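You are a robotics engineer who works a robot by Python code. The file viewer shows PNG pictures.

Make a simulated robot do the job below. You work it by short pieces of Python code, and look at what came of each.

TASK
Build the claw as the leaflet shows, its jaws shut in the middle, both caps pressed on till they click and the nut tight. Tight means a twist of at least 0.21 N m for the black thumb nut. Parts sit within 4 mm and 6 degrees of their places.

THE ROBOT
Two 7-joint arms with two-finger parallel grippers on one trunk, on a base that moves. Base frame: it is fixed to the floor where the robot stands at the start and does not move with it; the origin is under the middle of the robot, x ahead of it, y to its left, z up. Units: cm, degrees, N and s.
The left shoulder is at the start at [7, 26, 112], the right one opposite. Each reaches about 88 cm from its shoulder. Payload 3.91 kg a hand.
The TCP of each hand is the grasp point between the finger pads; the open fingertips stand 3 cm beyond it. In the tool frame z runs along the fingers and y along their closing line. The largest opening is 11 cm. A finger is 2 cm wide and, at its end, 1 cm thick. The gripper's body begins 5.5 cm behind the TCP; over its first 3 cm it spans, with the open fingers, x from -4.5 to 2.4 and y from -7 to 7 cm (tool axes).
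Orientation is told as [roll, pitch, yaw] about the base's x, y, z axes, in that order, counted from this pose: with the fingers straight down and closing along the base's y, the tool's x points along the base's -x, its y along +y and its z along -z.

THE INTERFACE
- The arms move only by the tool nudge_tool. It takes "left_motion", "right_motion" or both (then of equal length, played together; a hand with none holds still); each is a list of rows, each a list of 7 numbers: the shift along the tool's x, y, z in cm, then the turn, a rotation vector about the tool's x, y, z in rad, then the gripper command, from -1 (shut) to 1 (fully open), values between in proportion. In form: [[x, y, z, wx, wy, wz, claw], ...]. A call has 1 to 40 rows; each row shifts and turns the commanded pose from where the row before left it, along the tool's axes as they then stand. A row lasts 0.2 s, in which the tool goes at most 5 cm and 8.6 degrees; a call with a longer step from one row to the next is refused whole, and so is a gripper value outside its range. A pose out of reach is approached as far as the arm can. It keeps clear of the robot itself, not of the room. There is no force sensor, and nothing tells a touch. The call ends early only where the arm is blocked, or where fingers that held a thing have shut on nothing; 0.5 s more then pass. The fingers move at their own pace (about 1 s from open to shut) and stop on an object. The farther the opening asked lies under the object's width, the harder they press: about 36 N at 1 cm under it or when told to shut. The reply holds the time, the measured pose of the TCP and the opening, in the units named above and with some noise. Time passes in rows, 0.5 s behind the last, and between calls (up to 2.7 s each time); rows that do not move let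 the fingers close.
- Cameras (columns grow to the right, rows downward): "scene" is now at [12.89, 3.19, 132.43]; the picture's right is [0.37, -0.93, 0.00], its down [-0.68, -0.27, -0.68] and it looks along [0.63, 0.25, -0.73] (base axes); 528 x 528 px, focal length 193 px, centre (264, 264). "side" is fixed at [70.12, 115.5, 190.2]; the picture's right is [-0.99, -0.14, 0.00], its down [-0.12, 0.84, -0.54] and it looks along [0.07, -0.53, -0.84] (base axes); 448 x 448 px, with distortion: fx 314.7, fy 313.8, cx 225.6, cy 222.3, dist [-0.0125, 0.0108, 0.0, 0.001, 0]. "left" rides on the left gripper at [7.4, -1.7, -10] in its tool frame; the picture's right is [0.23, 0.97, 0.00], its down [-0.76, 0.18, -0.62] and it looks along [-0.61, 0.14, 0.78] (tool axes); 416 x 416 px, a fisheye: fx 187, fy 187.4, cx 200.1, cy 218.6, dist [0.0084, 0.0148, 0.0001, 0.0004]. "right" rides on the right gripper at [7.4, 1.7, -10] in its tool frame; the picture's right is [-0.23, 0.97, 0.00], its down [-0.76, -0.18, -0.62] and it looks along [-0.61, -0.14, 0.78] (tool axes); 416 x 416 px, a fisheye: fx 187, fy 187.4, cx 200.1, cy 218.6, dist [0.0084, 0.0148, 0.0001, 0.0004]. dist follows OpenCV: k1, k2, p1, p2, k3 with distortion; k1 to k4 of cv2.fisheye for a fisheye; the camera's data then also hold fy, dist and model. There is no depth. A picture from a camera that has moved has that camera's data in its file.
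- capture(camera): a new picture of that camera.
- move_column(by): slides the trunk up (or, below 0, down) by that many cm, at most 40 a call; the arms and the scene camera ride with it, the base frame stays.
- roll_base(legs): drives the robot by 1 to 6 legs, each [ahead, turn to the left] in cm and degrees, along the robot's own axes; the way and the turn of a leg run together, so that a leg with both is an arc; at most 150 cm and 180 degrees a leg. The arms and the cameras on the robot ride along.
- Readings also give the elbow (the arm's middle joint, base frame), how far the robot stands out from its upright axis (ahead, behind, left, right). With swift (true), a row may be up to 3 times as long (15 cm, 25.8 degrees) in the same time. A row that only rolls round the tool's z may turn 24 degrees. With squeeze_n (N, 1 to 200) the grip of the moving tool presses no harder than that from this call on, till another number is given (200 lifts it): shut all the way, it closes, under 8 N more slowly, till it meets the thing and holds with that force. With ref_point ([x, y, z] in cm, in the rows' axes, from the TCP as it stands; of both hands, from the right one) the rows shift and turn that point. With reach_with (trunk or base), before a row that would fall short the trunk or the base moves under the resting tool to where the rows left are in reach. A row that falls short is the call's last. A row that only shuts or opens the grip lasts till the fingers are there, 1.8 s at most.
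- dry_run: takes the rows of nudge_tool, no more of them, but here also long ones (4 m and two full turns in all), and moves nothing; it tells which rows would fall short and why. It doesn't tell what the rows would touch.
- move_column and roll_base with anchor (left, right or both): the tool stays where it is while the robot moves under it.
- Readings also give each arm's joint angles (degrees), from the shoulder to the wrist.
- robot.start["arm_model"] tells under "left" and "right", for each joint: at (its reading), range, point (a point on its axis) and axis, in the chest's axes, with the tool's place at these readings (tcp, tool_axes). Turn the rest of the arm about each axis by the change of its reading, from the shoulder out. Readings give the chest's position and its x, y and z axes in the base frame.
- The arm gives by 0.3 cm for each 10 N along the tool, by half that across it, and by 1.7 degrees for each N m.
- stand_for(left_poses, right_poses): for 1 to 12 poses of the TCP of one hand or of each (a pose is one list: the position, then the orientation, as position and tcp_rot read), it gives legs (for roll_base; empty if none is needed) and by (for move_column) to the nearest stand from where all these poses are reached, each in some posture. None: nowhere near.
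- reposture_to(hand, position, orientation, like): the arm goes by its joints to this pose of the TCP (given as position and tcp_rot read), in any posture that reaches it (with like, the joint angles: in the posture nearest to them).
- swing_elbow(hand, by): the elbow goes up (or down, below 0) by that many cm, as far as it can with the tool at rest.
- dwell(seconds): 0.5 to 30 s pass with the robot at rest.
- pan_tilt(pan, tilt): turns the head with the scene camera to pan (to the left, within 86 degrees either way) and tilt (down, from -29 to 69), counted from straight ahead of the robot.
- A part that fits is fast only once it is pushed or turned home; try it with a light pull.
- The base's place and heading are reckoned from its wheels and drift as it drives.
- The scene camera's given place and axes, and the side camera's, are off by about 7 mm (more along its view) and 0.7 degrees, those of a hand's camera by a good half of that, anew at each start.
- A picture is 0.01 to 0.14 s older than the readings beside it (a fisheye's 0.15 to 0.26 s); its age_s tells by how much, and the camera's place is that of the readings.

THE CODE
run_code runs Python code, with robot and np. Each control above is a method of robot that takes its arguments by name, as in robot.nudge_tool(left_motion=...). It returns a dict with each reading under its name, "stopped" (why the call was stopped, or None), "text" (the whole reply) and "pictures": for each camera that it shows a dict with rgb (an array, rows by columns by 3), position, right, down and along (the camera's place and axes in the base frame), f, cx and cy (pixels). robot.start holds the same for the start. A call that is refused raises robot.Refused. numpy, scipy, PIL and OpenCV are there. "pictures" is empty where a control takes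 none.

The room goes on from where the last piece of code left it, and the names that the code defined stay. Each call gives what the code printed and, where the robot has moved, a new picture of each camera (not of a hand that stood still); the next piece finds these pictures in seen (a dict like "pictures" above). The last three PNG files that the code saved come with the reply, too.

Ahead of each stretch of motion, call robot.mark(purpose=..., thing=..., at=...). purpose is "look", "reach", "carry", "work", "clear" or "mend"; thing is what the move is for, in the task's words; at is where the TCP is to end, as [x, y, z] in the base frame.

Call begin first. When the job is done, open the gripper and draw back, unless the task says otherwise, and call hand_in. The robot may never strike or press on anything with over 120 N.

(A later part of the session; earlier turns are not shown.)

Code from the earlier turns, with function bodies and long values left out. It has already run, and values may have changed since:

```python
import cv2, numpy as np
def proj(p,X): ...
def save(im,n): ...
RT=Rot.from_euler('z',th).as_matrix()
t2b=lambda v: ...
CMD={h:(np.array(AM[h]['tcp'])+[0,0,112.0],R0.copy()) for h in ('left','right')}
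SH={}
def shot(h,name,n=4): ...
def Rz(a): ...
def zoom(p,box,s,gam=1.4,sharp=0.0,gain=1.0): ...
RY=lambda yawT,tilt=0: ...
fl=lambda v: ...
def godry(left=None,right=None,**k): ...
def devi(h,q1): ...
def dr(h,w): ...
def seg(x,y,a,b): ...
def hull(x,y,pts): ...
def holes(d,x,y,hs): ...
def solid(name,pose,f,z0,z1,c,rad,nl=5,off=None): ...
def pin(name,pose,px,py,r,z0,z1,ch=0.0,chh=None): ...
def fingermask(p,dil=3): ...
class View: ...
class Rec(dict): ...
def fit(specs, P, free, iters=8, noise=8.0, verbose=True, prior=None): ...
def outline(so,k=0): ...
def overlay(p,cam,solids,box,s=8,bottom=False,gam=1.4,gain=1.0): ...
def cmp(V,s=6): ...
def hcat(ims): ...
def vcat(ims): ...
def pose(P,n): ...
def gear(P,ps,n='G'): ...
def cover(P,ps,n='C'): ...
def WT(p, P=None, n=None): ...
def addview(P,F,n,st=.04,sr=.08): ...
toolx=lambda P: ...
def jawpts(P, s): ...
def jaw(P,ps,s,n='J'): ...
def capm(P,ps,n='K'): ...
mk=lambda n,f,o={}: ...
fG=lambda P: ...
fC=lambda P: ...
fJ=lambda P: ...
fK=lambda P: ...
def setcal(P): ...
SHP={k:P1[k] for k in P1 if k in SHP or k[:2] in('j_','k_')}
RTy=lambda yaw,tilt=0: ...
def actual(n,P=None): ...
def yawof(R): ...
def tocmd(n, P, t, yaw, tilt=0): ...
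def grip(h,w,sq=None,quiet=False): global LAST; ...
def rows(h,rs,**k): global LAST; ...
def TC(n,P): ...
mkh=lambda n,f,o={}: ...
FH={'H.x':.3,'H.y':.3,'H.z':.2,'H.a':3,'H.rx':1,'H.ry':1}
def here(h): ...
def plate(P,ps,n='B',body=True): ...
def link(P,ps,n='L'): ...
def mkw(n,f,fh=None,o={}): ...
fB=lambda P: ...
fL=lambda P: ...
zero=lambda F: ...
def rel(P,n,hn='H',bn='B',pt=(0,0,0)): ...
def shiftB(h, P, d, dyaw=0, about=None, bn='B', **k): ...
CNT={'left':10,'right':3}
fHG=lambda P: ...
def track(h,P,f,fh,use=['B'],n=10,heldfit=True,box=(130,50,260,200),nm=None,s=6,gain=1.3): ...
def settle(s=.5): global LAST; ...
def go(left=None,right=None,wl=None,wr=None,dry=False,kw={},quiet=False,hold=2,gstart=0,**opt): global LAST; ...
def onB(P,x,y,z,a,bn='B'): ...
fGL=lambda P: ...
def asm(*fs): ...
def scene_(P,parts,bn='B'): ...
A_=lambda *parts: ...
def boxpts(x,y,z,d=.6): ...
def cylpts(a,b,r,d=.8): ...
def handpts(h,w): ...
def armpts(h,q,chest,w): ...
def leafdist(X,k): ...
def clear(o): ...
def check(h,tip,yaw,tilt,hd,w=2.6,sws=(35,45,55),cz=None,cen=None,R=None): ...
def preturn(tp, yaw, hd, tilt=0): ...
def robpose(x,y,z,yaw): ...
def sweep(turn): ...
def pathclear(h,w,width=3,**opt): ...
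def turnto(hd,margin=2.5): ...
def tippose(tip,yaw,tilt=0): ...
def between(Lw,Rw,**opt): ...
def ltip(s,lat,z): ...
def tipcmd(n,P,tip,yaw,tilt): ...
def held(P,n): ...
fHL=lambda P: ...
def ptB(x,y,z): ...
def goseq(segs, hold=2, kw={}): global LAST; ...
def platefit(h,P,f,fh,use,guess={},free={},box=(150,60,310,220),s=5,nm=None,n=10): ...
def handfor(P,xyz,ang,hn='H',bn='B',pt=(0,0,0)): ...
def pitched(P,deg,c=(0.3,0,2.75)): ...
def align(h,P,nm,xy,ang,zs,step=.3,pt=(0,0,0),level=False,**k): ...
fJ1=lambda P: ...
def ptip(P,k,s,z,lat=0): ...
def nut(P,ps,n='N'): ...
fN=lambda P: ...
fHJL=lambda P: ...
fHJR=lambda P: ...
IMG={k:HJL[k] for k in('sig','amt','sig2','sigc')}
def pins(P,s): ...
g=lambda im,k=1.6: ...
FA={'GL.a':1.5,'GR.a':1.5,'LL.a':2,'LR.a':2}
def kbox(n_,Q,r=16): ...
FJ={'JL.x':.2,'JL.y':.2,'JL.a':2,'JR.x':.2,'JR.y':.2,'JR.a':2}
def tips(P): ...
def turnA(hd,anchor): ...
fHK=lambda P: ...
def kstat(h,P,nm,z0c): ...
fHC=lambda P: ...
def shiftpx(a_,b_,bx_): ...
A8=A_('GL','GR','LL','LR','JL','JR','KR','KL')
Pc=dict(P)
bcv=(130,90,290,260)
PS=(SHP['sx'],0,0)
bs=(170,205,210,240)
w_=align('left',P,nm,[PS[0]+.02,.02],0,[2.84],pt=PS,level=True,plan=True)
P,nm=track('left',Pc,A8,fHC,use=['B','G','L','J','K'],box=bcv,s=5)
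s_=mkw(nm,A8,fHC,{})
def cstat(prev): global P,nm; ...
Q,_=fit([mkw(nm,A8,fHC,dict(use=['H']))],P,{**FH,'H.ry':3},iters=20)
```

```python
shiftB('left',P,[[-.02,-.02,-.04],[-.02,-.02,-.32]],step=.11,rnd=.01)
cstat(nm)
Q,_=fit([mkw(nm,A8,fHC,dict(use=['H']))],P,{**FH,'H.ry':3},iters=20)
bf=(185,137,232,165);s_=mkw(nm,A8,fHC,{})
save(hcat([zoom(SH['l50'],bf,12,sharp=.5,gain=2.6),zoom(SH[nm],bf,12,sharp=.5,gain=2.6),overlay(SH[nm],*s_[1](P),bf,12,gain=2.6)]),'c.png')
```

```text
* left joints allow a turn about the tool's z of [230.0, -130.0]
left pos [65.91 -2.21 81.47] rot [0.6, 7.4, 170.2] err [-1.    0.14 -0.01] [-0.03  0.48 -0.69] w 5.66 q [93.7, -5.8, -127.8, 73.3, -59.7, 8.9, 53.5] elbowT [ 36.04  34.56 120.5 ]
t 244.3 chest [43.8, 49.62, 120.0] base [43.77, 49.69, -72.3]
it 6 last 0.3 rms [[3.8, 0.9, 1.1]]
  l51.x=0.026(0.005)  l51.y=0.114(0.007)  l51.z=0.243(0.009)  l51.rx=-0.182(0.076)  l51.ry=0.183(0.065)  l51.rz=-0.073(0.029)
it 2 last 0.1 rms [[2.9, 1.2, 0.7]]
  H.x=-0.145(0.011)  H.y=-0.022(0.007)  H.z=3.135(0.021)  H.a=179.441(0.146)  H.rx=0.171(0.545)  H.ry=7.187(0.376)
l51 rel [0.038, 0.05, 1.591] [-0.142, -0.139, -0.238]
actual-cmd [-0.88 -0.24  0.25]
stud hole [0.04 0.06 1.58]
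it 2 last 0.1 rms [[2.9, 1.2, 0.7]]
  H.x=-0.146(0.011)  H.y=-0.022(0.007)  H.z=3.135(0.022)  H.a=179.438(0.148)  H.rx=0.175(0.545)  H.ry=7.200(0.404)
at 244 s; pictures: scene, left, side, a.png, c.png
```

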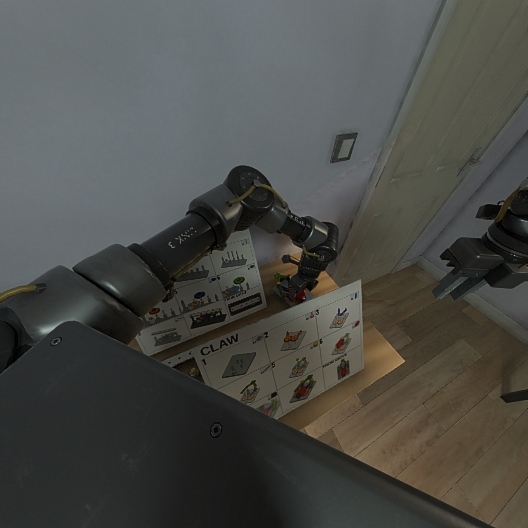

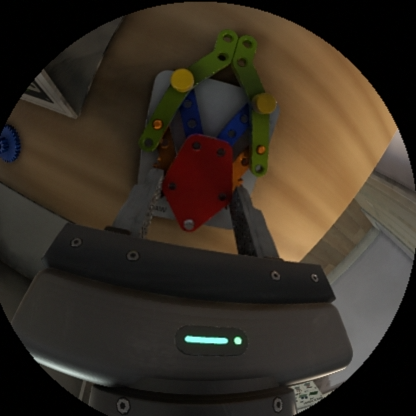

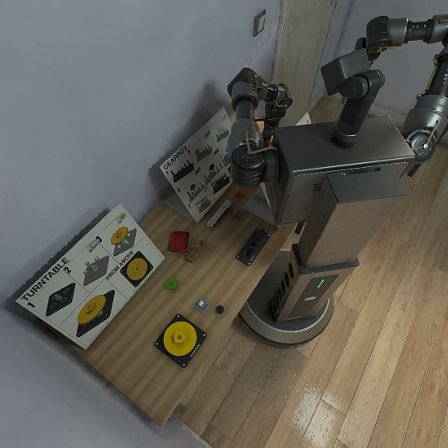

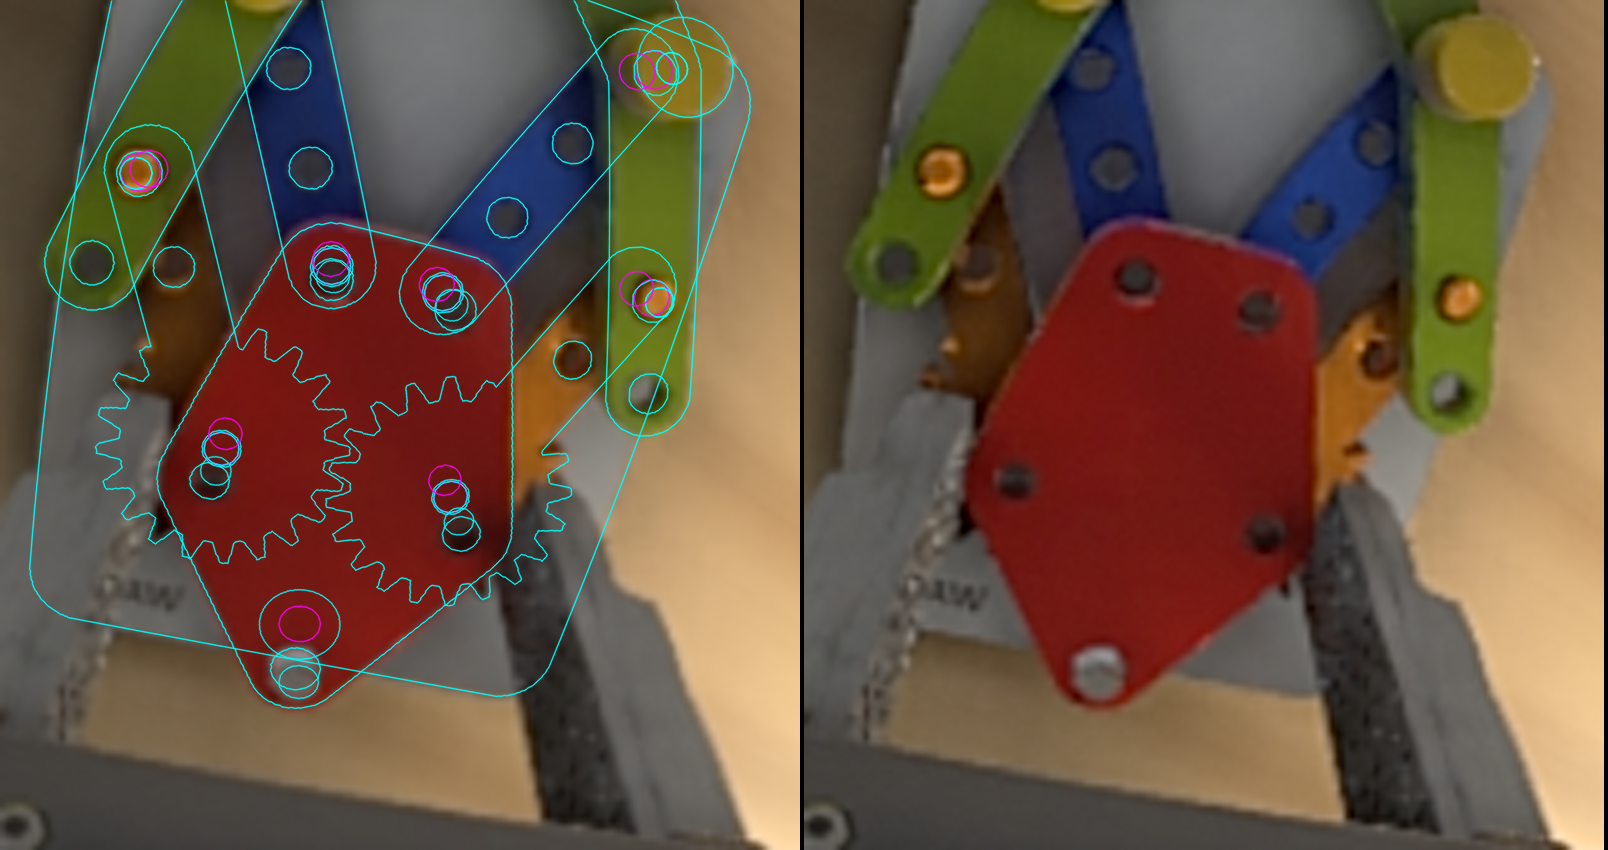

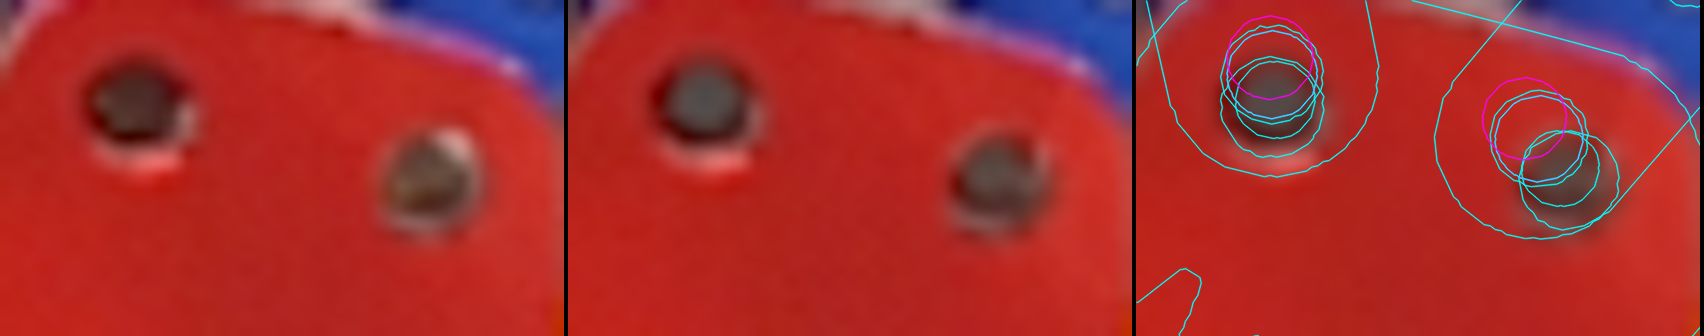

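```python
shiftB('left',P,[[0,0,-.8]],step=.2,rnd=.01)
cstat(nm)
```

```text
* left joints allow a turn about the tool's z of [230.0, -130.0]
left pos [66.01 -2.33 80.86] rot [0.7, 7.5, 170.2] err [-0.9   0.02  0.18] [-0.15  0.4  -0.7 ] w 5.66 q [92.8, -6.0, -128.1, 72.6, -59.3, 8.5, 53.2] elbowT [ 35.61  34.89 119.85]
t 245.8 chest [43.8, 49.64, 120.0] base [43.77, 49.68, -72.3]
it 7 last 0.2 rms [[3.7, 0.8, 1.0]]
  l52.x=-0.103(0.005)  l52.y=0.103(0.006)  l52.z=0.182(0.009)  l52.rx=-0.120(0.072)  l52.ry=0.168(0.064)  l52.rz=-0.019(0.028)
it 2 last 0.2 rms [[5.6, 1.5, 0.7]]
  H.x=-0.134(0.012)  H.y=-0.019(0.007)  H.z=3.138(0.021)  H.a=179.435(0.102)  H.rx=0.103(0.476)  H.ry=7.312(0.324)
l52 rel [0.035, 0.037, 0.91] [-0.187, -0.207, -0.216]
actual-cmd [-0.89 -0.25  0.37]
stud hole [0.03 0.05 0.9 ]
at 246 s; pictures: scene, left, side, a.png, c.png
```

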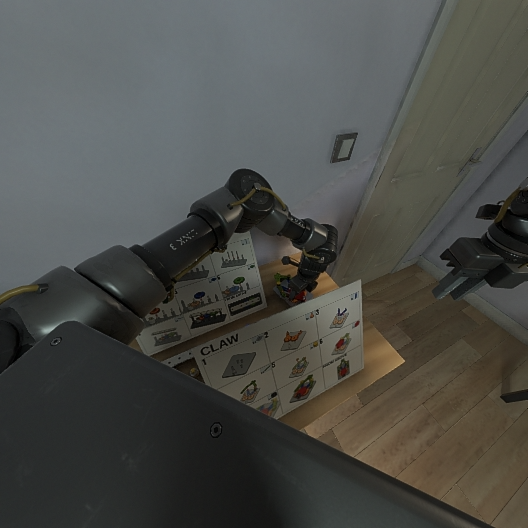

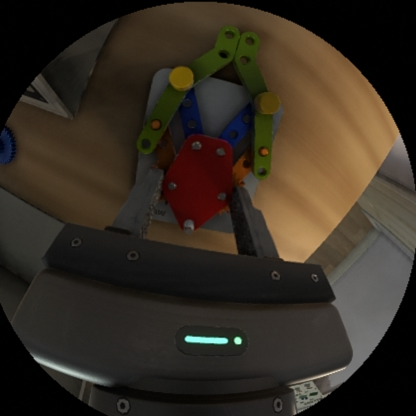

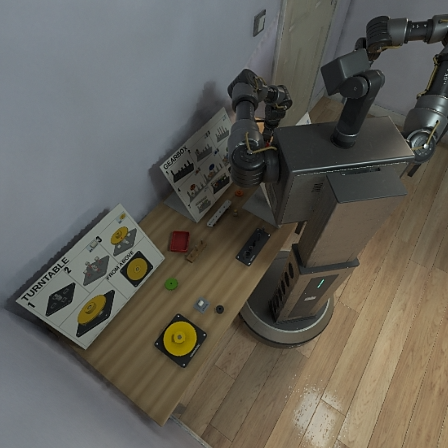

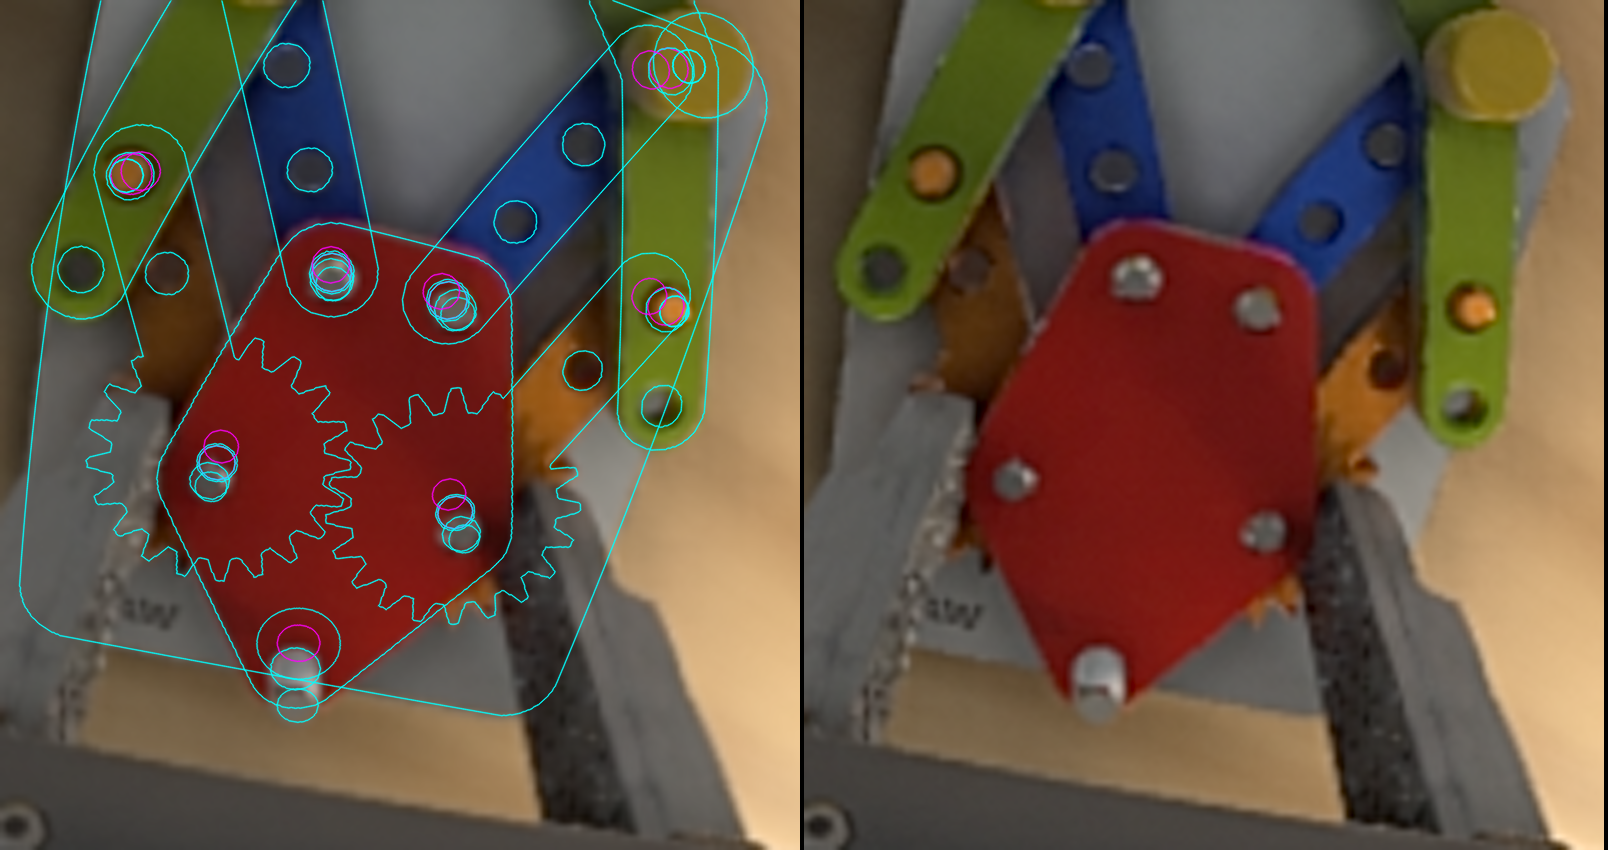

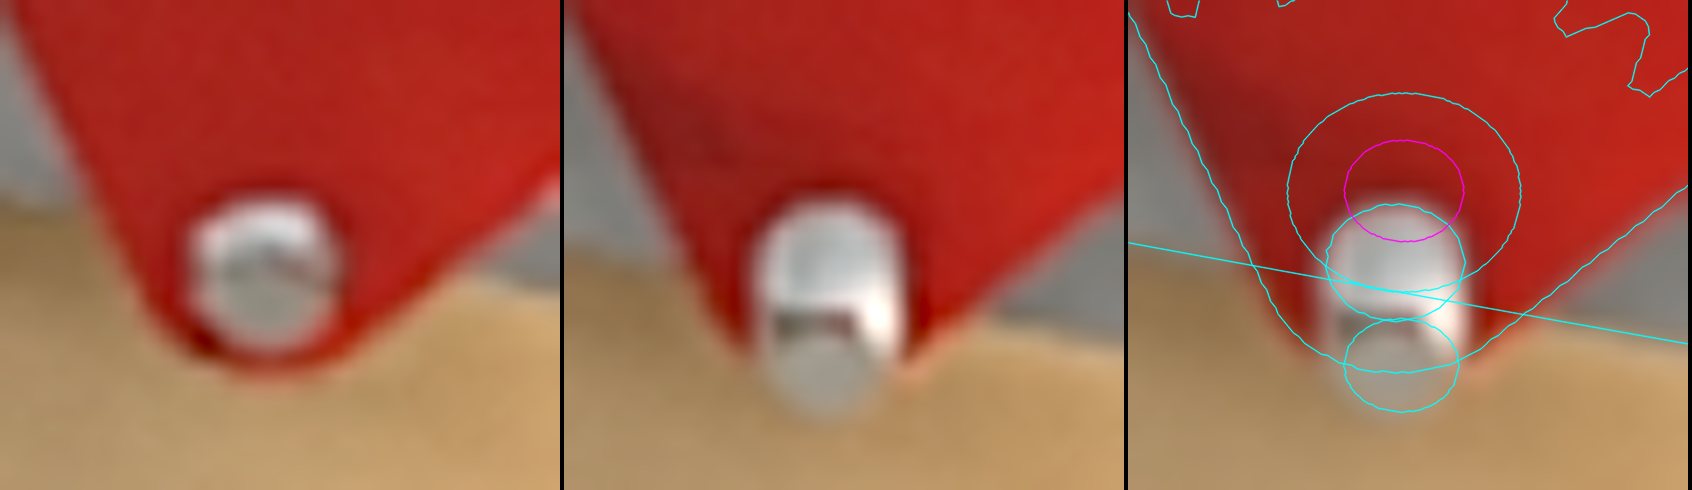

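```python
p0,R_=CMD['left'];p1=p0+[0,0,.1]
robot.mark(purpose='clear',thing='red cover',at=fl(t2b([32,22,110])))
goseq([dict(left=[(p1,R_)],n=3,wl=6.6),dict(left=[(p1+[0,0,2.5],R_),(p1+RT@[-1,0,7],RY(205,0))],step=2.5,rnd=1)])
A9=A_('GL','GR','LL','LR','JL','JR','KR','KL','CV')
P,nm=platefit('left',{**Pc,'B.z':76.8,'CV.x':0,'CV.y':0,'CV.z':0.04,'CV.a':0},A9,None,['B','G','L','J','K','C'],free={**FA,**FJ,'CV.x':.2,'CV.y':.2,'CV.z':.3,'CV.a':1},box=(140,20,290,200),s=5)
Pc=dict(P);print(tips(P))
for hd in(-20,-5,10,20,30): print('nut',hd);check('left',[3.26,95.55,76.35],290+hd+45,0,hd,w=4.2,sws=(35,50))
st=pose(P,'B')[0]+pose(P,'B')[1]@[SHP['sx'],0,1.8];print(st)
for y in range(310,-40,-35): print(y,end=' ');check('left',st,y,0,-45,w=3.6,sws=(45,))
```

```text
* left joints allow a turn about the tool's z of [250.0, -120.0]
left pos [65.06 -1.94 87.93] rot [0.1, -0.8, 177.7] err [-0.95 -0.04  0.15] [-0.07  0.8  -0.6 ] w 6.64 q [99.5, 0.2, -120.9, 79.9, -60.4, 14.8, 60.6] elbowT [ 38.77  37.18 124.34]
t 248.1 chest [43.71, 49.65, 119.84] base [43.77, 49.69, -72.3]
it 8 last 0.3 rms [[3.9, 0.9, 1.0]]
  B.x=33.870(0.015)  B.y=16.053(0.013)  B.a=16.611(0.101)  B.z=76.826(0.016)  GL.a=24.216(0.276)  GR.a=-24.454(0.176)  LL.a=24.866(0.159)  LR.a=-24.732(0.218)  JL.x=4.333(0.011)  JL.y=4.004(0.010)  JL.a=-18.110(0.108)  JR.x=4.347(0.011)  JR.y=-3.975(0.010)  JR.a=17.372(0.108)  CV.x=0.021(0.015)  CV.y=0.013(0.012)  CV.z=0.117(0.036)  CV.a=-0.506(0.251)  l53.x=0.000(0.001)  l53.y=0.000(0.001)  l53.z=-0.000(0.001)  l53.rx=0.036(0.066)  l53.ry=0.052(0.079)  l53.rz=0.073(0.081)
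[[[ 7.73  2.89]
  [10.31  0.71]
  [11.89  0.71]]

 [[ 7.76 -2.91]
  [10.37 -0.76]
  [11.95 -0.78]]]
nut -20
   sw 35 mg -26 [-92  34  40 141 -51 -36  46] fing:26.7t body:8.6t flange:13.5t cam:12.3t j6:18.4t j5:22.5t fore:26.1w elb:23.1w up:26.7c
   sw 50 mg -15 [-81  25  49 141 -71 -34  49] fing:26.7t body:8.6t flange:13.5t cam:12.3t j6:18.4t j5:22.8t fore:25.0t elb:26.5w up:25.9c
nut -5
   sw 35 mg -14 [-80  67  31 145 -60 -42  88] fing:27.2t body:8.6t flange:13.5t cam:12.3t j6:18.4t j5:21.9t fore:18.9w elb:15.8w up:21.1w
   sw 50 mg -3 [-64  57  32 147 -82 -38  93] fing:27.2t body:8.6t flange:13.5t cam:12.3t j6:18.4t j5:22.3t fore:21.3w elb:17.8w up:22.7w
nut 10
   sw 35 mg 0 [  83   76 -133  144  -56  -39  121] fing:28.0t body:8.6t flange:13.5t cam:12.3t j6:18.4t j5:22.1t fore:17.0w elb:14.4w up:19.2w
   sw 50 mg -1 [ 25  77 -63 145 -77 -36 125] fing:28.0t body:8.6t flange:13.5t cam:12.3t j6:18.4t j5:22.5t fore:17.7w elb:14.2w up:19.4w
nut 20
   sw 35 mg 3 [  94   56 -144  139  -49  -34  134] fing:28.6t body:8.6t flange:13.5t cam:12.3t j6:18.4t j5:22.7t fore:18.1w elb:14.7w up:19.7w
   sw 50 mg 4 [  74   63 -113  140  -69  -32  137] fing:28.6t body:8.6t flange:13.5t cam:12.3t j6:18.4t j5:22.9t fore:17.7w elb:15.0w up:19.4w
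nut 30
   sw 35 mg 1 [  98   39 -146  133  -44  -27  145] fing:28.7t body:8.6t flange:13.5t cam:12.3t j6:18.4t j5:23.5t fore:20.2w elb:16.6w up:21.4w
   sw 50 mg 11 [  86   48 -124  133  -63  -27  145] fing:28.7t body:8.6t flange:13.5t cam:12.3t j6:18.4t j5:23.5t fore:18.9w elb:16.1w up:20.4w
[30.94 15.18 78.63]
310    sw 45 mg 8 [  92   -5 -123   72  -59   11  164] fing:11.3g body:10.1c flange:9.7c cam:7.1c j6:6.5c j5:5.9c fore:9.2c elb:12.0w up:11.8c
275    sw 45 mg 18 [  92   -5 -123   72  -59   11  129] fing:12.6g body:10.2c flange:9.7c cam:10.8c j6:6.5c j5:5.9c fore:9.2c elb:12.0w up:11.8c
240    sw 45 mg 18 [  92   -5 -123   72  -59   11   94] fing:12.7g body:10.0c flange:9.7c cam:8.5g j6:6.5c j5:5.9c fore:9.2c elb:12.0w up:11.8c
205    sw 45 mg 18 [  92   -5 -123   72  -59   11   59] fing:11.5g body:10.8c flange:9.7c cam:8.0g j6:6.5c j5:5.9c fore:9.3c elb:12.0w up:11.8c
170    sw 45 mg 18 [  92   -5 -123   72  -59   11   24] fing:11.1g body:10.1g flange:9.7c cam:12.1g j6:6.5c j5:5.9c fore:9.3c elb:12.0w up:11.8c
135    sw 45 mg 18 [  92   -5 -123   72  -59   11  -11] fing:11.2g body:10.2g flange:9.7c cam:14.6t j6:6.5c j5:5.9c fore:9.3c elb:12.0w up:11.8c
100    sw 45 mg 18 [  92   -5 -123   72  -59   11  -46] fing:12.4g body:10.1c flange:9.7c cam:14.5c j6:6.5c j5:5.9c fore:9.3c elb:12.0w up:11.8c
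65    sw 45 mg 18 [  92   -5 -123   72  -59   11  -81] fing:13.0g body:9.9c flange:9.7c cam:11.9c j6:6.5c j5:5.9c fore:9.2c elb:12.0w up:11.8c
30    sw 45 mg 18 [  92   -5 -123   72  -59   11 -116] fing:11.6g body:10.9t flange:9.7c cam:7.8c j6:6.5c j5:5.9c fore:9.2c elb:12.0w up:11.8c
-5    sw 45 mg 18 [  92   -5 -123   72  -59   11 -151] fing:11.1g body:10.1g flange:9.7c cam:5.9c j6:6.5c j5:5.9c fore:9.2c elb:12.0w up:11.8c
at 248 s; pictures: scene, left, side, a.png
```

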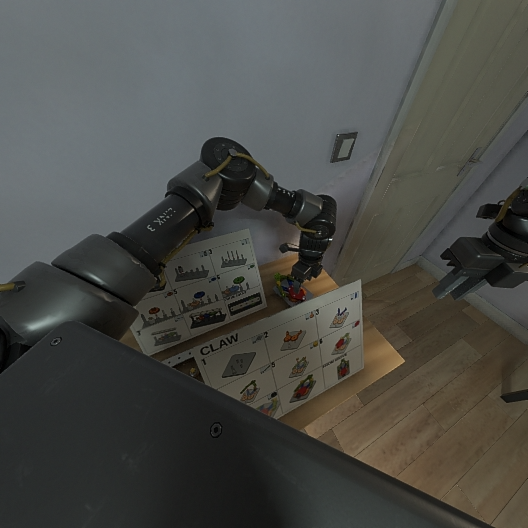

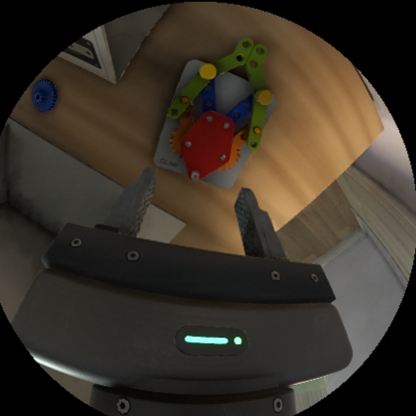

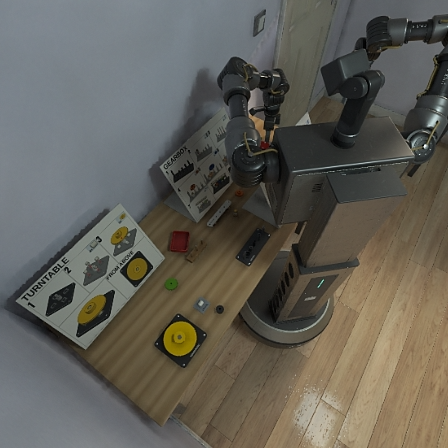

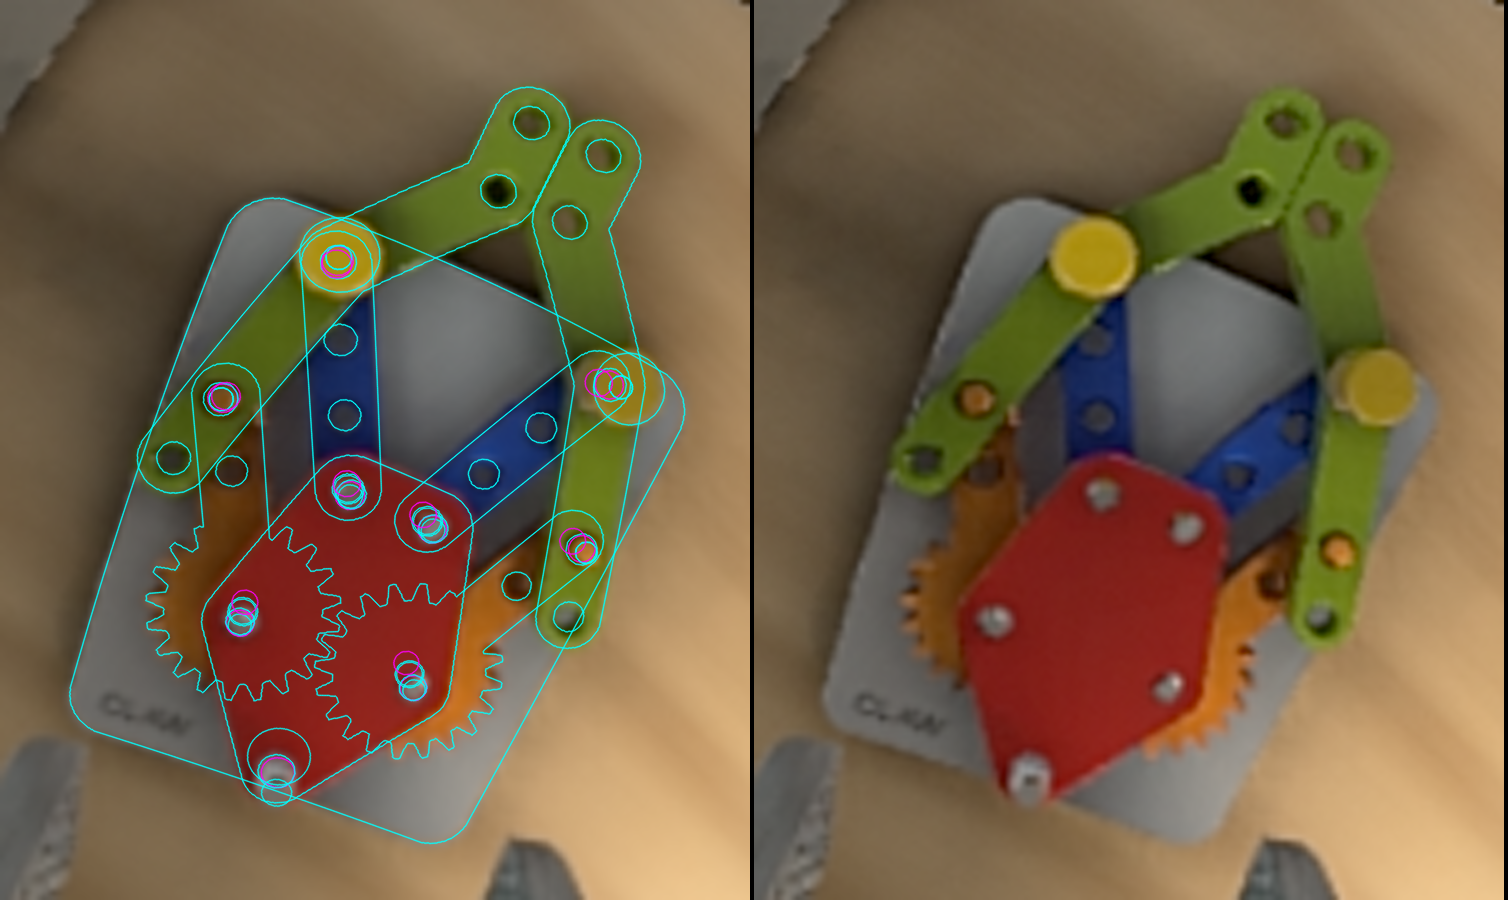

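```python
for hd in(40,45,50): print('nut',hd);check('left',[3.26,95.55,76.35],20,0,hd,w=4.2,sws=(35,45,55))
Lw=[(t2b([32,17,104]),RY(255,0)),(t2b([32,30,110]),RY(283,0))]
pc=pathclear('left',Lw,6.6);print(pc,between(Lw,[CMD['right']]),go(Lw,dry=True))
assert min(float(x.split(':')[1][:-1]) for x in pc.split())>3
robot.mark(purpose='reach',thing='black thumb nut',at=fl(t2b([3.26,95.55,79.35])))
godry(Lw,wl=4.4,rnd=6,astep=8.2)
turnto(45)
print(here('left'))
CNT['left']+=1;nm='l%d'%CNT['left'];shot('left',nm,10)
Q={**IMG,**SHP,'N.x':3.26,'N.y':95.55,'tz':76.1};F={'N.x':1,'N.y':1,'tz':.03};addview(Q,F,nm,.001,.1)
Q,_=fit([mk(nm,fN)],Q,F,iters=25);n1=nm
def nbox(n_,Q,r=16):
    u=proj(WT(n_,Q),np.array([[Q['N.x'],Q['N.y'],Q['tz']+.5]]))[0];return (int(u[0])-r,int(u[1])-r,int(u[0])+r,int(u[1])+r)
save(hcat([overlay(SH[nm],WT(nm,Q),fN(Q),nbox(nm,Q,30),10),zoom(SH[nm],nbox(nm,Q,30),10,sharp=.5)]),'b.png')
```

```text
nut 40
   sw 35 mg 2 [  99   25 -145  126  -42  -19  158] fing:27.9t body:8.6t flange:13.5t cam:12.3t j6:18.4t j5:24.3t fore:22.6w elb:19.1w up:23.8w
   sw 45 mg 14 [  93   31 -133  125  -53  -20  157] fing:27.9t body:8.6t flange:13.5t cam:12.3t j6:18.4t j5:24.2t fore:21.2w elb:18.1w up:22.7w
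   sw 55 mg 17 [  86   36 -120  125  -65  -21  155] fing:27.9t body:8.6t flange:13.5t cam:12.3t j6:18.4t j5:24.1t fore:20.5w elb:18.2w up:22.3w
nut 45
   sw 35 mg 3 [ 100   19 -144  122  -41  -15  156] fing:27.9t body:8.6t flange:13.5t cam:12.3t j6:18.4t j5:24.6t fore:23.9w elb:20.5w up:25.2w
   sw 45 mg 15 [  94   25 -132  121  -52  -16  154] fing:27.9t body:8.6t flange:13.5t cam:12.3t j6:18.4t j5:24.5t fore:22.5w elb:19.4w up:24.0w
   sw 55 mg 19 [  87   29 -120  121  -63  -18  153] fing:27.9t body:8.6t flange:13.5t cam:12.3t j6:18.4t j5:24.4t fore:21.7w elb:19.4w up:23.5w
nut 50
   sw 35 mg 5 [ 100   13 -142  117  -40  -11  154] fing:27.9t body:8.6t flange:13.5t cam:12.3t j6:18.4t j5:25.0t fore:25.3w elb:22.0w up:26.7w
   sw 45 mg 15 [  95   19 -132  117  -51  -13  152] fing:27.9t body:8.6t flange:13.5t cam:12.3t j6:18.4t j5:24.8t fore:23.8w elb:20.9w up:25.5w
   sw 55 mg 22 [  88   23 -120  116  -62  -15  150] fing:27.9t body:8.6t flange:13.5t cam:12.3t j6:18.4t j5:24.7t fore:23.0w elb:20.8w up:24.9w
fing:7.8c body:7.4c flange:10.5c cam:7.5g j6:9.3c j5:11.8c 17.532480471650118 (12, 'every row is in reach')
  * left joints allow a turn about the tool's z of [330.0, -20.0]
left pos [ 69.86  11.06 110.07] rot [-0.6, 0.0, -103.8] err [-0.71  0.14  0.07] [ 0.14  0.58 -0.1 ] w 4.5 q [126.7, 19.9, -107.5, 115.9, -70.1, 29.2, 154.1] elbowT [ 42.38  51.73 141.06]
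t 250.8 chest [43.74, 49.5, 120.08] base [43.77, 49.69, -72.3]
left fing:9.8g body:12.5w flange:15.0w cam:19.0c j6:13.4w j5:15.7w fore:9.4w elb:5.6w up:9.5w
right fing:5.6c body:7.8w flange:10.2w cam:4.3w j6:8.8w j5:11.3w fore:6.6w elb:3.1w up:7.8w
left pos [ 82.44  75.76 110.08] rot [-0.6, 0.0, -14.1] err [ 0.06 -0.46  0.13] [-0.58  0.14 -0.35] w 4.5 q [126.6, 19.9, -107.6, 115.8, -70.1, 29.2, 153.9] elbowT [ -8.17 104.3  140.92]
right pos [ 94.59  41.01 110.96] rot [0.1, 0.5, -146.1] err [ 0.07 -0.55 -0.01] [ 0.19 -0.47  0.74] w 2.42 q [133.6, 32.3, -118.3, 118.4, -70.0, 29.7, -23.8] elbowT [ 44.32  44.1  142.01]
t 255.2 chest [43.78, 49.43, 120.03] base [43.84, 49.89, 18.1]
[[0.9519, 0.3064, -0.0001], [-0.3064, 0.9519, 0.0007], [0.0003, -0.0006, 1.0]] 17.842461170054534 T [ -9.23  52.36 120.03] 44.54246117005454
(array([ 13.22,  93.64, 109.95]), np.float64(12.945646692640533))
it 6 last 0.3 rms [[11.5, 1.4, 2.0]]
  N.x=3.550(0.068)  N.y=95.645(0.063)  tz=76.099(0.030)  l54.x=-0.000(0.001)  l54.y=-0.000(0.001)  l54.z=0.000(0.001)  l54.rx=0.021(0.093)  l54.ry=0.039(0.098)  l54.rz=0.002(0.100)
at 255 s; pictures: scene, right, left, side, b.png
```

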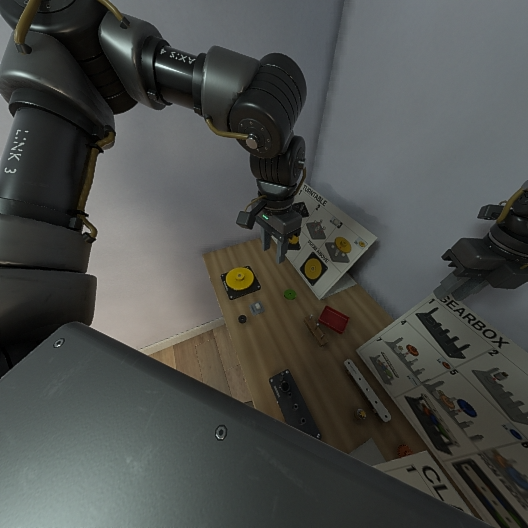

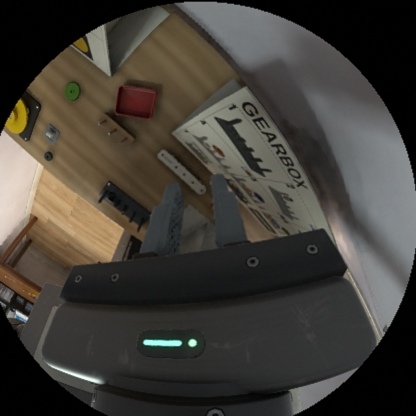

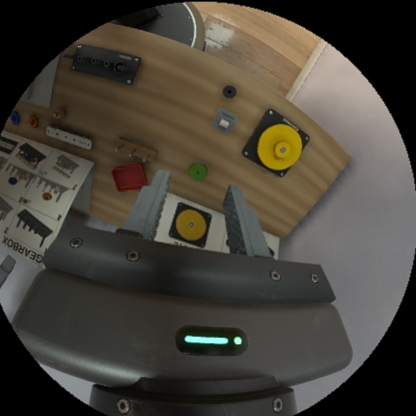

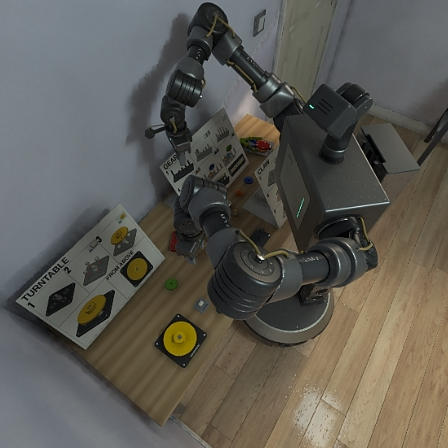

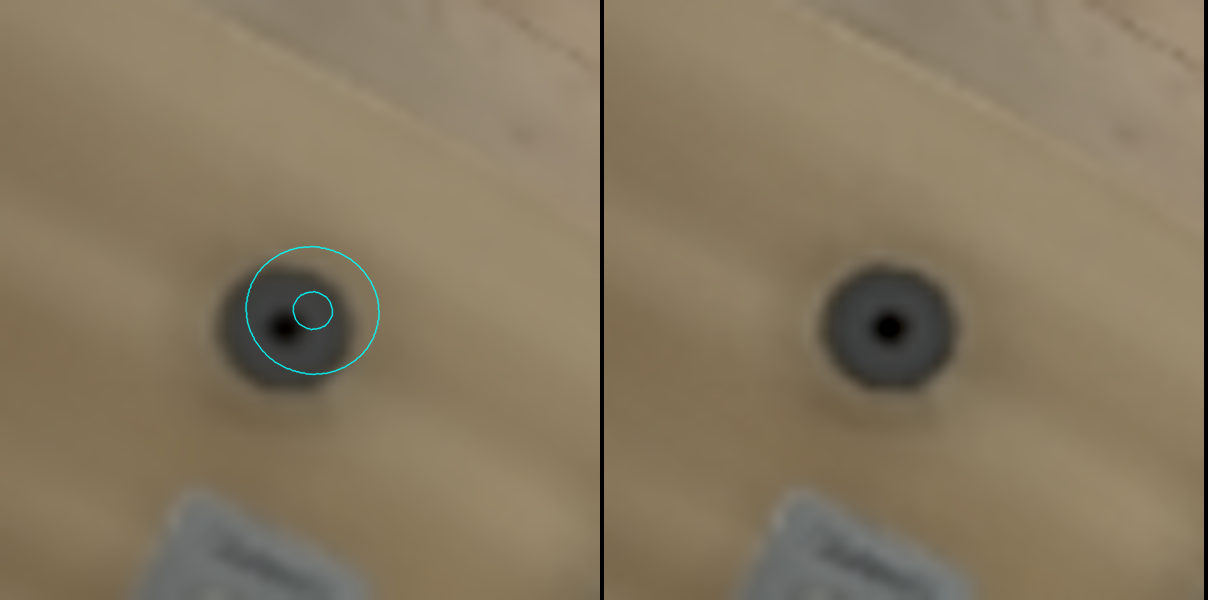

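```python
from scipy.optimize import least_squares
bx_=nbox(nm,Q,30);tgt=np.array([bx_[0]+28.6-.5,bx_[1]+32.8-.5])
xy=least_squares(lambda v:proj(WT(nm,Q),np.array([[*v,77.2]]))[0]-tgt,[3.5,95.5]).x
Q.update({'N.x':xy[0],'N.y':xy[1]});Q,_=fit([mk(nm,fN)],Q,F,iters=25)
t_=np.array([Q['N.x'],Q['N.y'],76.1+3.25])
Lw=[(t2b(t_+[0,0,10]),RY(13,0)),tocmd(nm,Q,t_+[0,0,2.6],13)]
print(pathclear('left',Lw,4.4))
godry(Lw,rnd=5)
CNT['left']+=1;nm='l%d'%CNT['left'];shot('left',nm,10)
F={'N.x':.8,'N.y':.8,'tz':.05,'n_r':.05,'n_hr':.05,'n_h':.1};addview(Q,F,nm,.001,.1)
Q,_=fit([mk(nm,fN)],Q,F,iters=30)
save(hcat([overlay(SH[nm],WT(nm,Q),fN(Q),nbox(nm,Q,30),12,gain=1.5),zoom(SH[nm],nbox(nm,Q,30),12,sharp=.5,gain=1.5)]),'b.png')
print(actual(nm,Q))
```

```text
it 1 last 0.3 rms [[11.1, 0.8, 1.3]]
  N.x=4.173(0.056)  N.y=95.399(0.054)  tz=76.098(0.030)  l54.x=-0.000(0.001)  l54.y=-0.000(0.001)  l54.z=0.000(0.001)  l54.rx=0.024(0.085)  l54.ry=0.054(0.092)  l54.rz=0.003(0.100)
fing:27.8t body:11.1t flange:16.0t cam:14.8t j6:21.1t j5:28.3t
  * left joints allow a turn about the tool's z of [320.0, -20.0]
left pos [75.09 81.57 81.87] rot [-0.7, 0.1, -13.6] err [ 0.1  -0.76  0.01] [-0.66  0.26 -0.2 ] w 4.5 q [92.9, 27.7, -123.7, 122.9, -60.2, -14.1, 149.0] elbowT [ -8.73 111.26 120.45]
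t 257.6 chest [43.77, 49.64, 120.2] base [43.84, 49.89, 18.1]
it 3 last 0.2 rms [[2.7, 0.2, 0.3]]
  N.x=4.122(0.026)  N.y=95.416(0.016)  tz=76.098(0.047)  n_r=1.462(0.010)  n_hr=0.404(0.012)  n_h=0.953(0.047)  l55.x=0.000(0.001)  l55.y=-0.000(0.001)  l55.z=0.000(0.001)  l55.rx=0.000(0.098)  l55.ry=-0.002(0.100)  l55.rz=0.000(0.100)
(array([ 4.32, 95.2 , 81.81]), array([[-0.97, -0.23,  0.  ],
       [-0.23,  0.97, -0.01],
       [ 0.  , -0.01, -1.  ]]))
at 258 s; pictures: scene, left, side, b.png
```

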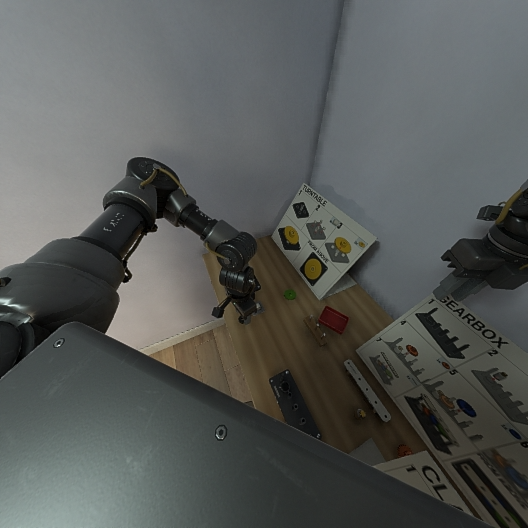

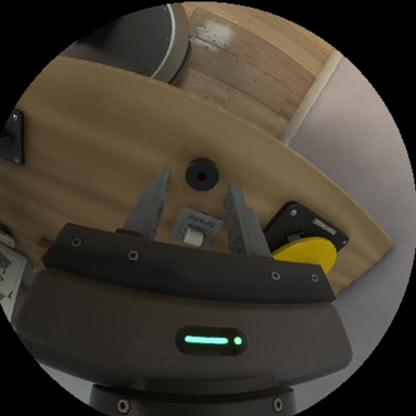

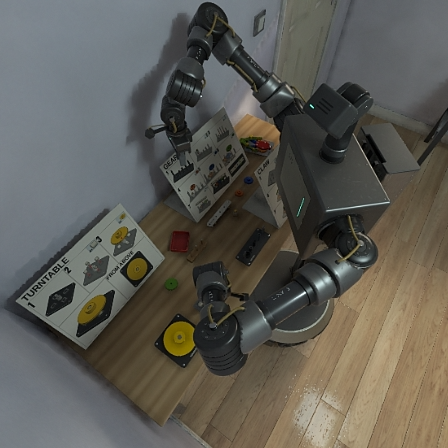

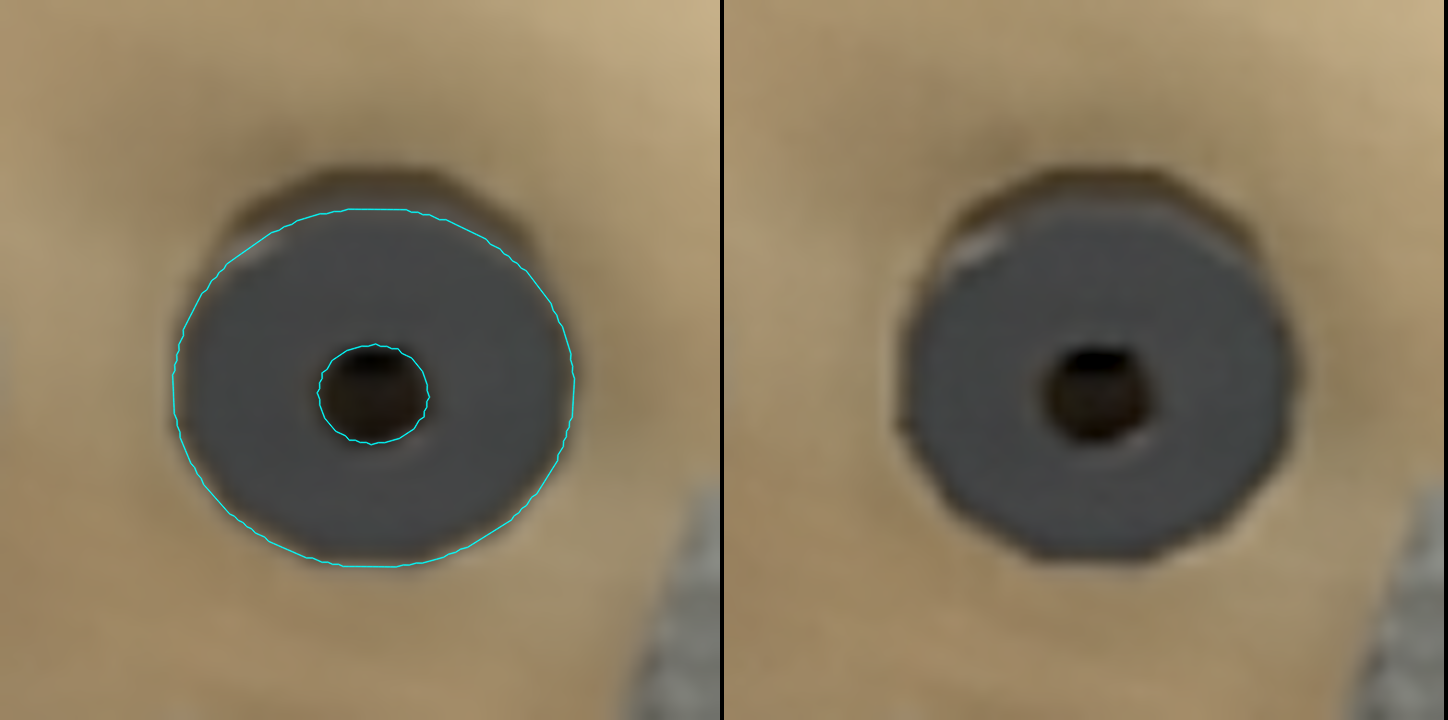

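```python
def nutp(P,ps,n='N',N=12):
    r,hr=P['n_r'],P['n_hr']
    def f(x,y):
        d=np.max([x*np.cos(2*np.pi*i/N)+y*np.sin(2*np.pi*i/N) for i in range(N)],0)-r
        return np.maximum(d,hr-np.hypot(x,y))
    return [solid(n+'b',ps,f,0,P['n_h'],(0,0),r+.25,7)]
res=[]
for N in(8,10,12,14,16):
    fNp=lambda P,N=N:nutp(P,(np.array([P['N.x'],P['N.y'],P['tz']]),Rz(P['N.a'])),N=N)
    for a0 in np.linspace(0,360/N,3,endpoint=False):
        print(N,end=' ');Z={**Q,'N.a':a0,'n_r':1.44}
        Z,_=fit([mk(nm,fNp)],Z,{'N.x':.3,'N.y':.3,'N.a':20,'n_r':.05,'n_h':.1},iters=20)
```

```text
8 it 3 last 0.1 rms [[3.9, 0.4, 0.6]]
  N.x=4.112(0.018)  N.y=95.418(0.012)  N.a=-0.379(0.775)  n_r=1.410(0.011)  n_h=0.987(0.052)
8 it 3 last 0.2 rms [[3.9, 0.4, 0.6]]
  N.x=4.140(0.017)  N.y=95.422(0.010)  N.a=15.480(0.758)  n_r=1.429(0.009)  n_h=0.921(0.045)
8 it 3 last 0.2 rms [[3.7, 0.4, 0.6]]
  N.x=4.114(0.016)  N.y=95.418(0.009)  N.a=29.617(0.665)  n_r=1.425(0.008)  n_h=0.970(0.043)
10 it 3 last 0.1 rms [[3.1, 0.3, 0.4]]
  N.x=4.139(0.016)  N.y=95.426(0.010)  N.a=0.090(0.857)  n_r=1.445(0.009)  n_h=0.903(0.045)
10 it 4 last 0.3 rms [[3.2, 0.3, 0.4]]
  N.x=4.139(0.016)  N.y=95.428(0.009)  N.a=10.044(0.786)  n_r=1.440(0.009)  n_h=0.910(0.043)
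10 it 2 last 0.3 rms [[3.2, 0.3, 0.5]]
  N.x=4.114(0.016)  N.y=95.417(0.010)  N.a=25.191(0.891)  n_r=1.429(0.011)  n_h=0.981(0.047)
12 it 4 last 0.1 rms [[2.3, 0.2, 0.3]]
  N.x=4.145(0.014)  N.y=95.425(0.010)  N.a=-6.230(0.933)  n_r=1.453(0.009)  n_h=0.904(0.041)
12 it 9 last 0.2 rms [[2.3, 0.2, 0.3]]
  N.x=4.144(0.015)  N.y=95.426(0.009)  N.a=23.405(0.958)  n_r=1.453(0.009)  n_h=0.905(0.042)
12 it 3 last 0.1 rms [[2.3, 0.2, 0.3]]
  N.x=4.143(0.015)  N.y=95.425(0.009)  N.a=23.546(0.943)  n_r=1.452(0.009)  n_h=0.908(0.042)
14 it 2 last 0.2 rms [[2.9, 0.2, 0.4]]
  N.x=4.148(0.015)  N.y=95.433(0.010)  N.a=-0.122(1.218)  n_r=1.459(0.010)  n_h=0.878(0.045)
14 it 1 last 0.2 rms [[2.8, 0.3, 0.3]]
  N.x=4.136(0.016)  N.y=95.421(0.010)  N.a=8.039(1.341)  n_r=1.448(0.010)  n_h=0.929(0.046)
14 it 2 last 0.2 rms [[2.8, 0.2, 0.3]]
  N.x=4.130(0.015)  N.y=95.426(0.010)  N.a=17.514(1.329)  n_r=1.449(0.010)  n_h=0.933(0.045)
16 it 2 last 0.3 rms [[2.7, 0.2, 0.3]]
  N.x=4.140(0.015)  N.y=95.424(0.010)  N.a=0.163(1.556)  n_r=1.457(0.009)  n_h=0.912(0.044)
16 it 2 last 0.1 rms [[2.8, 0.2, 0.3]]
  N.x=4.140(0.015)  N.y=95.428(0.010)  N.a=7.359(1.492)  n_r=1.455(0.010)  n_h=0.911(0.045)
16 it 3 last 0.2 rms [[2.8, 0.2, 0.3]]
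  N.x=4.140(0.016)  N.y=95.426(0.010)  N.a=16.868(1.491)  n_r=1.458(0.010)  n_h=0.903(0.045)
at 258 s; pictures: none, as the robot has not moved
```

```python
fNp=lambda P:nutp(P,(np.array([P['N.x'],P['N.y'],P['tz']]),Rz(P['N.a'])))
fHN=lambda P:nutp(P,held(P,'H'),'H')
Q.update({'N.a':23.5,'n_r':1.452,'n_h':.93,'N.x':4.135,'N.y':95.423})
def tolevel(n,P,t,yaw):
    # commanded pose that should bring the real hand, upright, to (t,yaw)
    ta,Ra=actual(n,P);tc,Rc=SH[n]['cmd'];E=RT@Ra@Rc.T
    return tc+RT@(np.asarray(t)-ta),E.T@RY(yaw,0)
t_=np.array([Q['N.x'],Q['N.y'],76.1+3.22])
godry([tolevel(nm,Q,t_+[0,0,1.3],23.5),tolevel(nm,Q,t_,23.5)],step=1.2,rnd=.5,wl=3.9)
CNT['left']+=1;n2='l%d'%CNT['left'];shot('left',n2,10)
F={'N.x':.8,'N.y':.8,'tz':.1,'N.a':5,'n_r':.03,'n_hr':.05,'n_h':.1};addview(Q,F,nm,.05,.1);addview(Q,F,n2,.05,.1)
Q,_=fit([mk(nm,fNp),mk(n2,fNp)],Q,F,iters=30)
ta,Ra=actual(n2,Q);hk=Ra.T@(np.array([Q['N.x'],Q['N.y'],Q['tz']])-ta);print('nut in tool',hk,yawof(Ra),Ra[:,2])
bn_=(170,155,240,225)
save(hcat([overlay(SH[n2],WT(n2,Q),fNp(Q),bn_,9,gain=1.5),zoom(SH[n2],bn_,9,sharp=.5,gain=1.5)]),'b.png')
```

```text
* left joints allow a turn about the tool's z of [330.0, -10.0]
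left pos [74.85 81.87 79.46] rot [-0.2, -0.3, -3.4] err [-0.08 -0.74  0.09] [-0.88  0.01 -0.38] w 3.94 q [89.2, 27.9, -123.9, 120.4, -59.6, -17.3, 156.8] elbowT [ -8.97 111.17 118.19]
t 258.8 chest [43.79, 49.64, 120.2] base [43.84, 49.89, 18.1]
it 3 last 0.2 rms [[2.3, 0.2, 0.3], [3.4, 0.2, 0.2]]
  N.x=4.164(0.036)  N.y=95.463(0.026)  tz=76.042(0.078)  N.a=23.462(0.727)  n_r=1.453(0.010)  n_hr=0.430(0.011)  n_h=0.947(0.034)  l55.x=0.003(0.029)  l55.y=0.028(0.026)  l55.z=0.015(0.042)  l55.rx=0.012(0.098)  l55.ry=0.002(0.098)  l55.rz=0.000(0.100)  l56.x=0.013(0.030)  l56.y=0.013(0.029)  l56.z=-0.005(0.040)  l56.rx=0.014(0.099)  l56.ry=-0.011(0.099)  l56.rz=0.000(0.100)
nut in tool [-0.11  0.07  3.35] 23.31410723371138 [ 0.01 -0.   -1.  ]
at 259 s; pictures: scene, left, side, b.png
```

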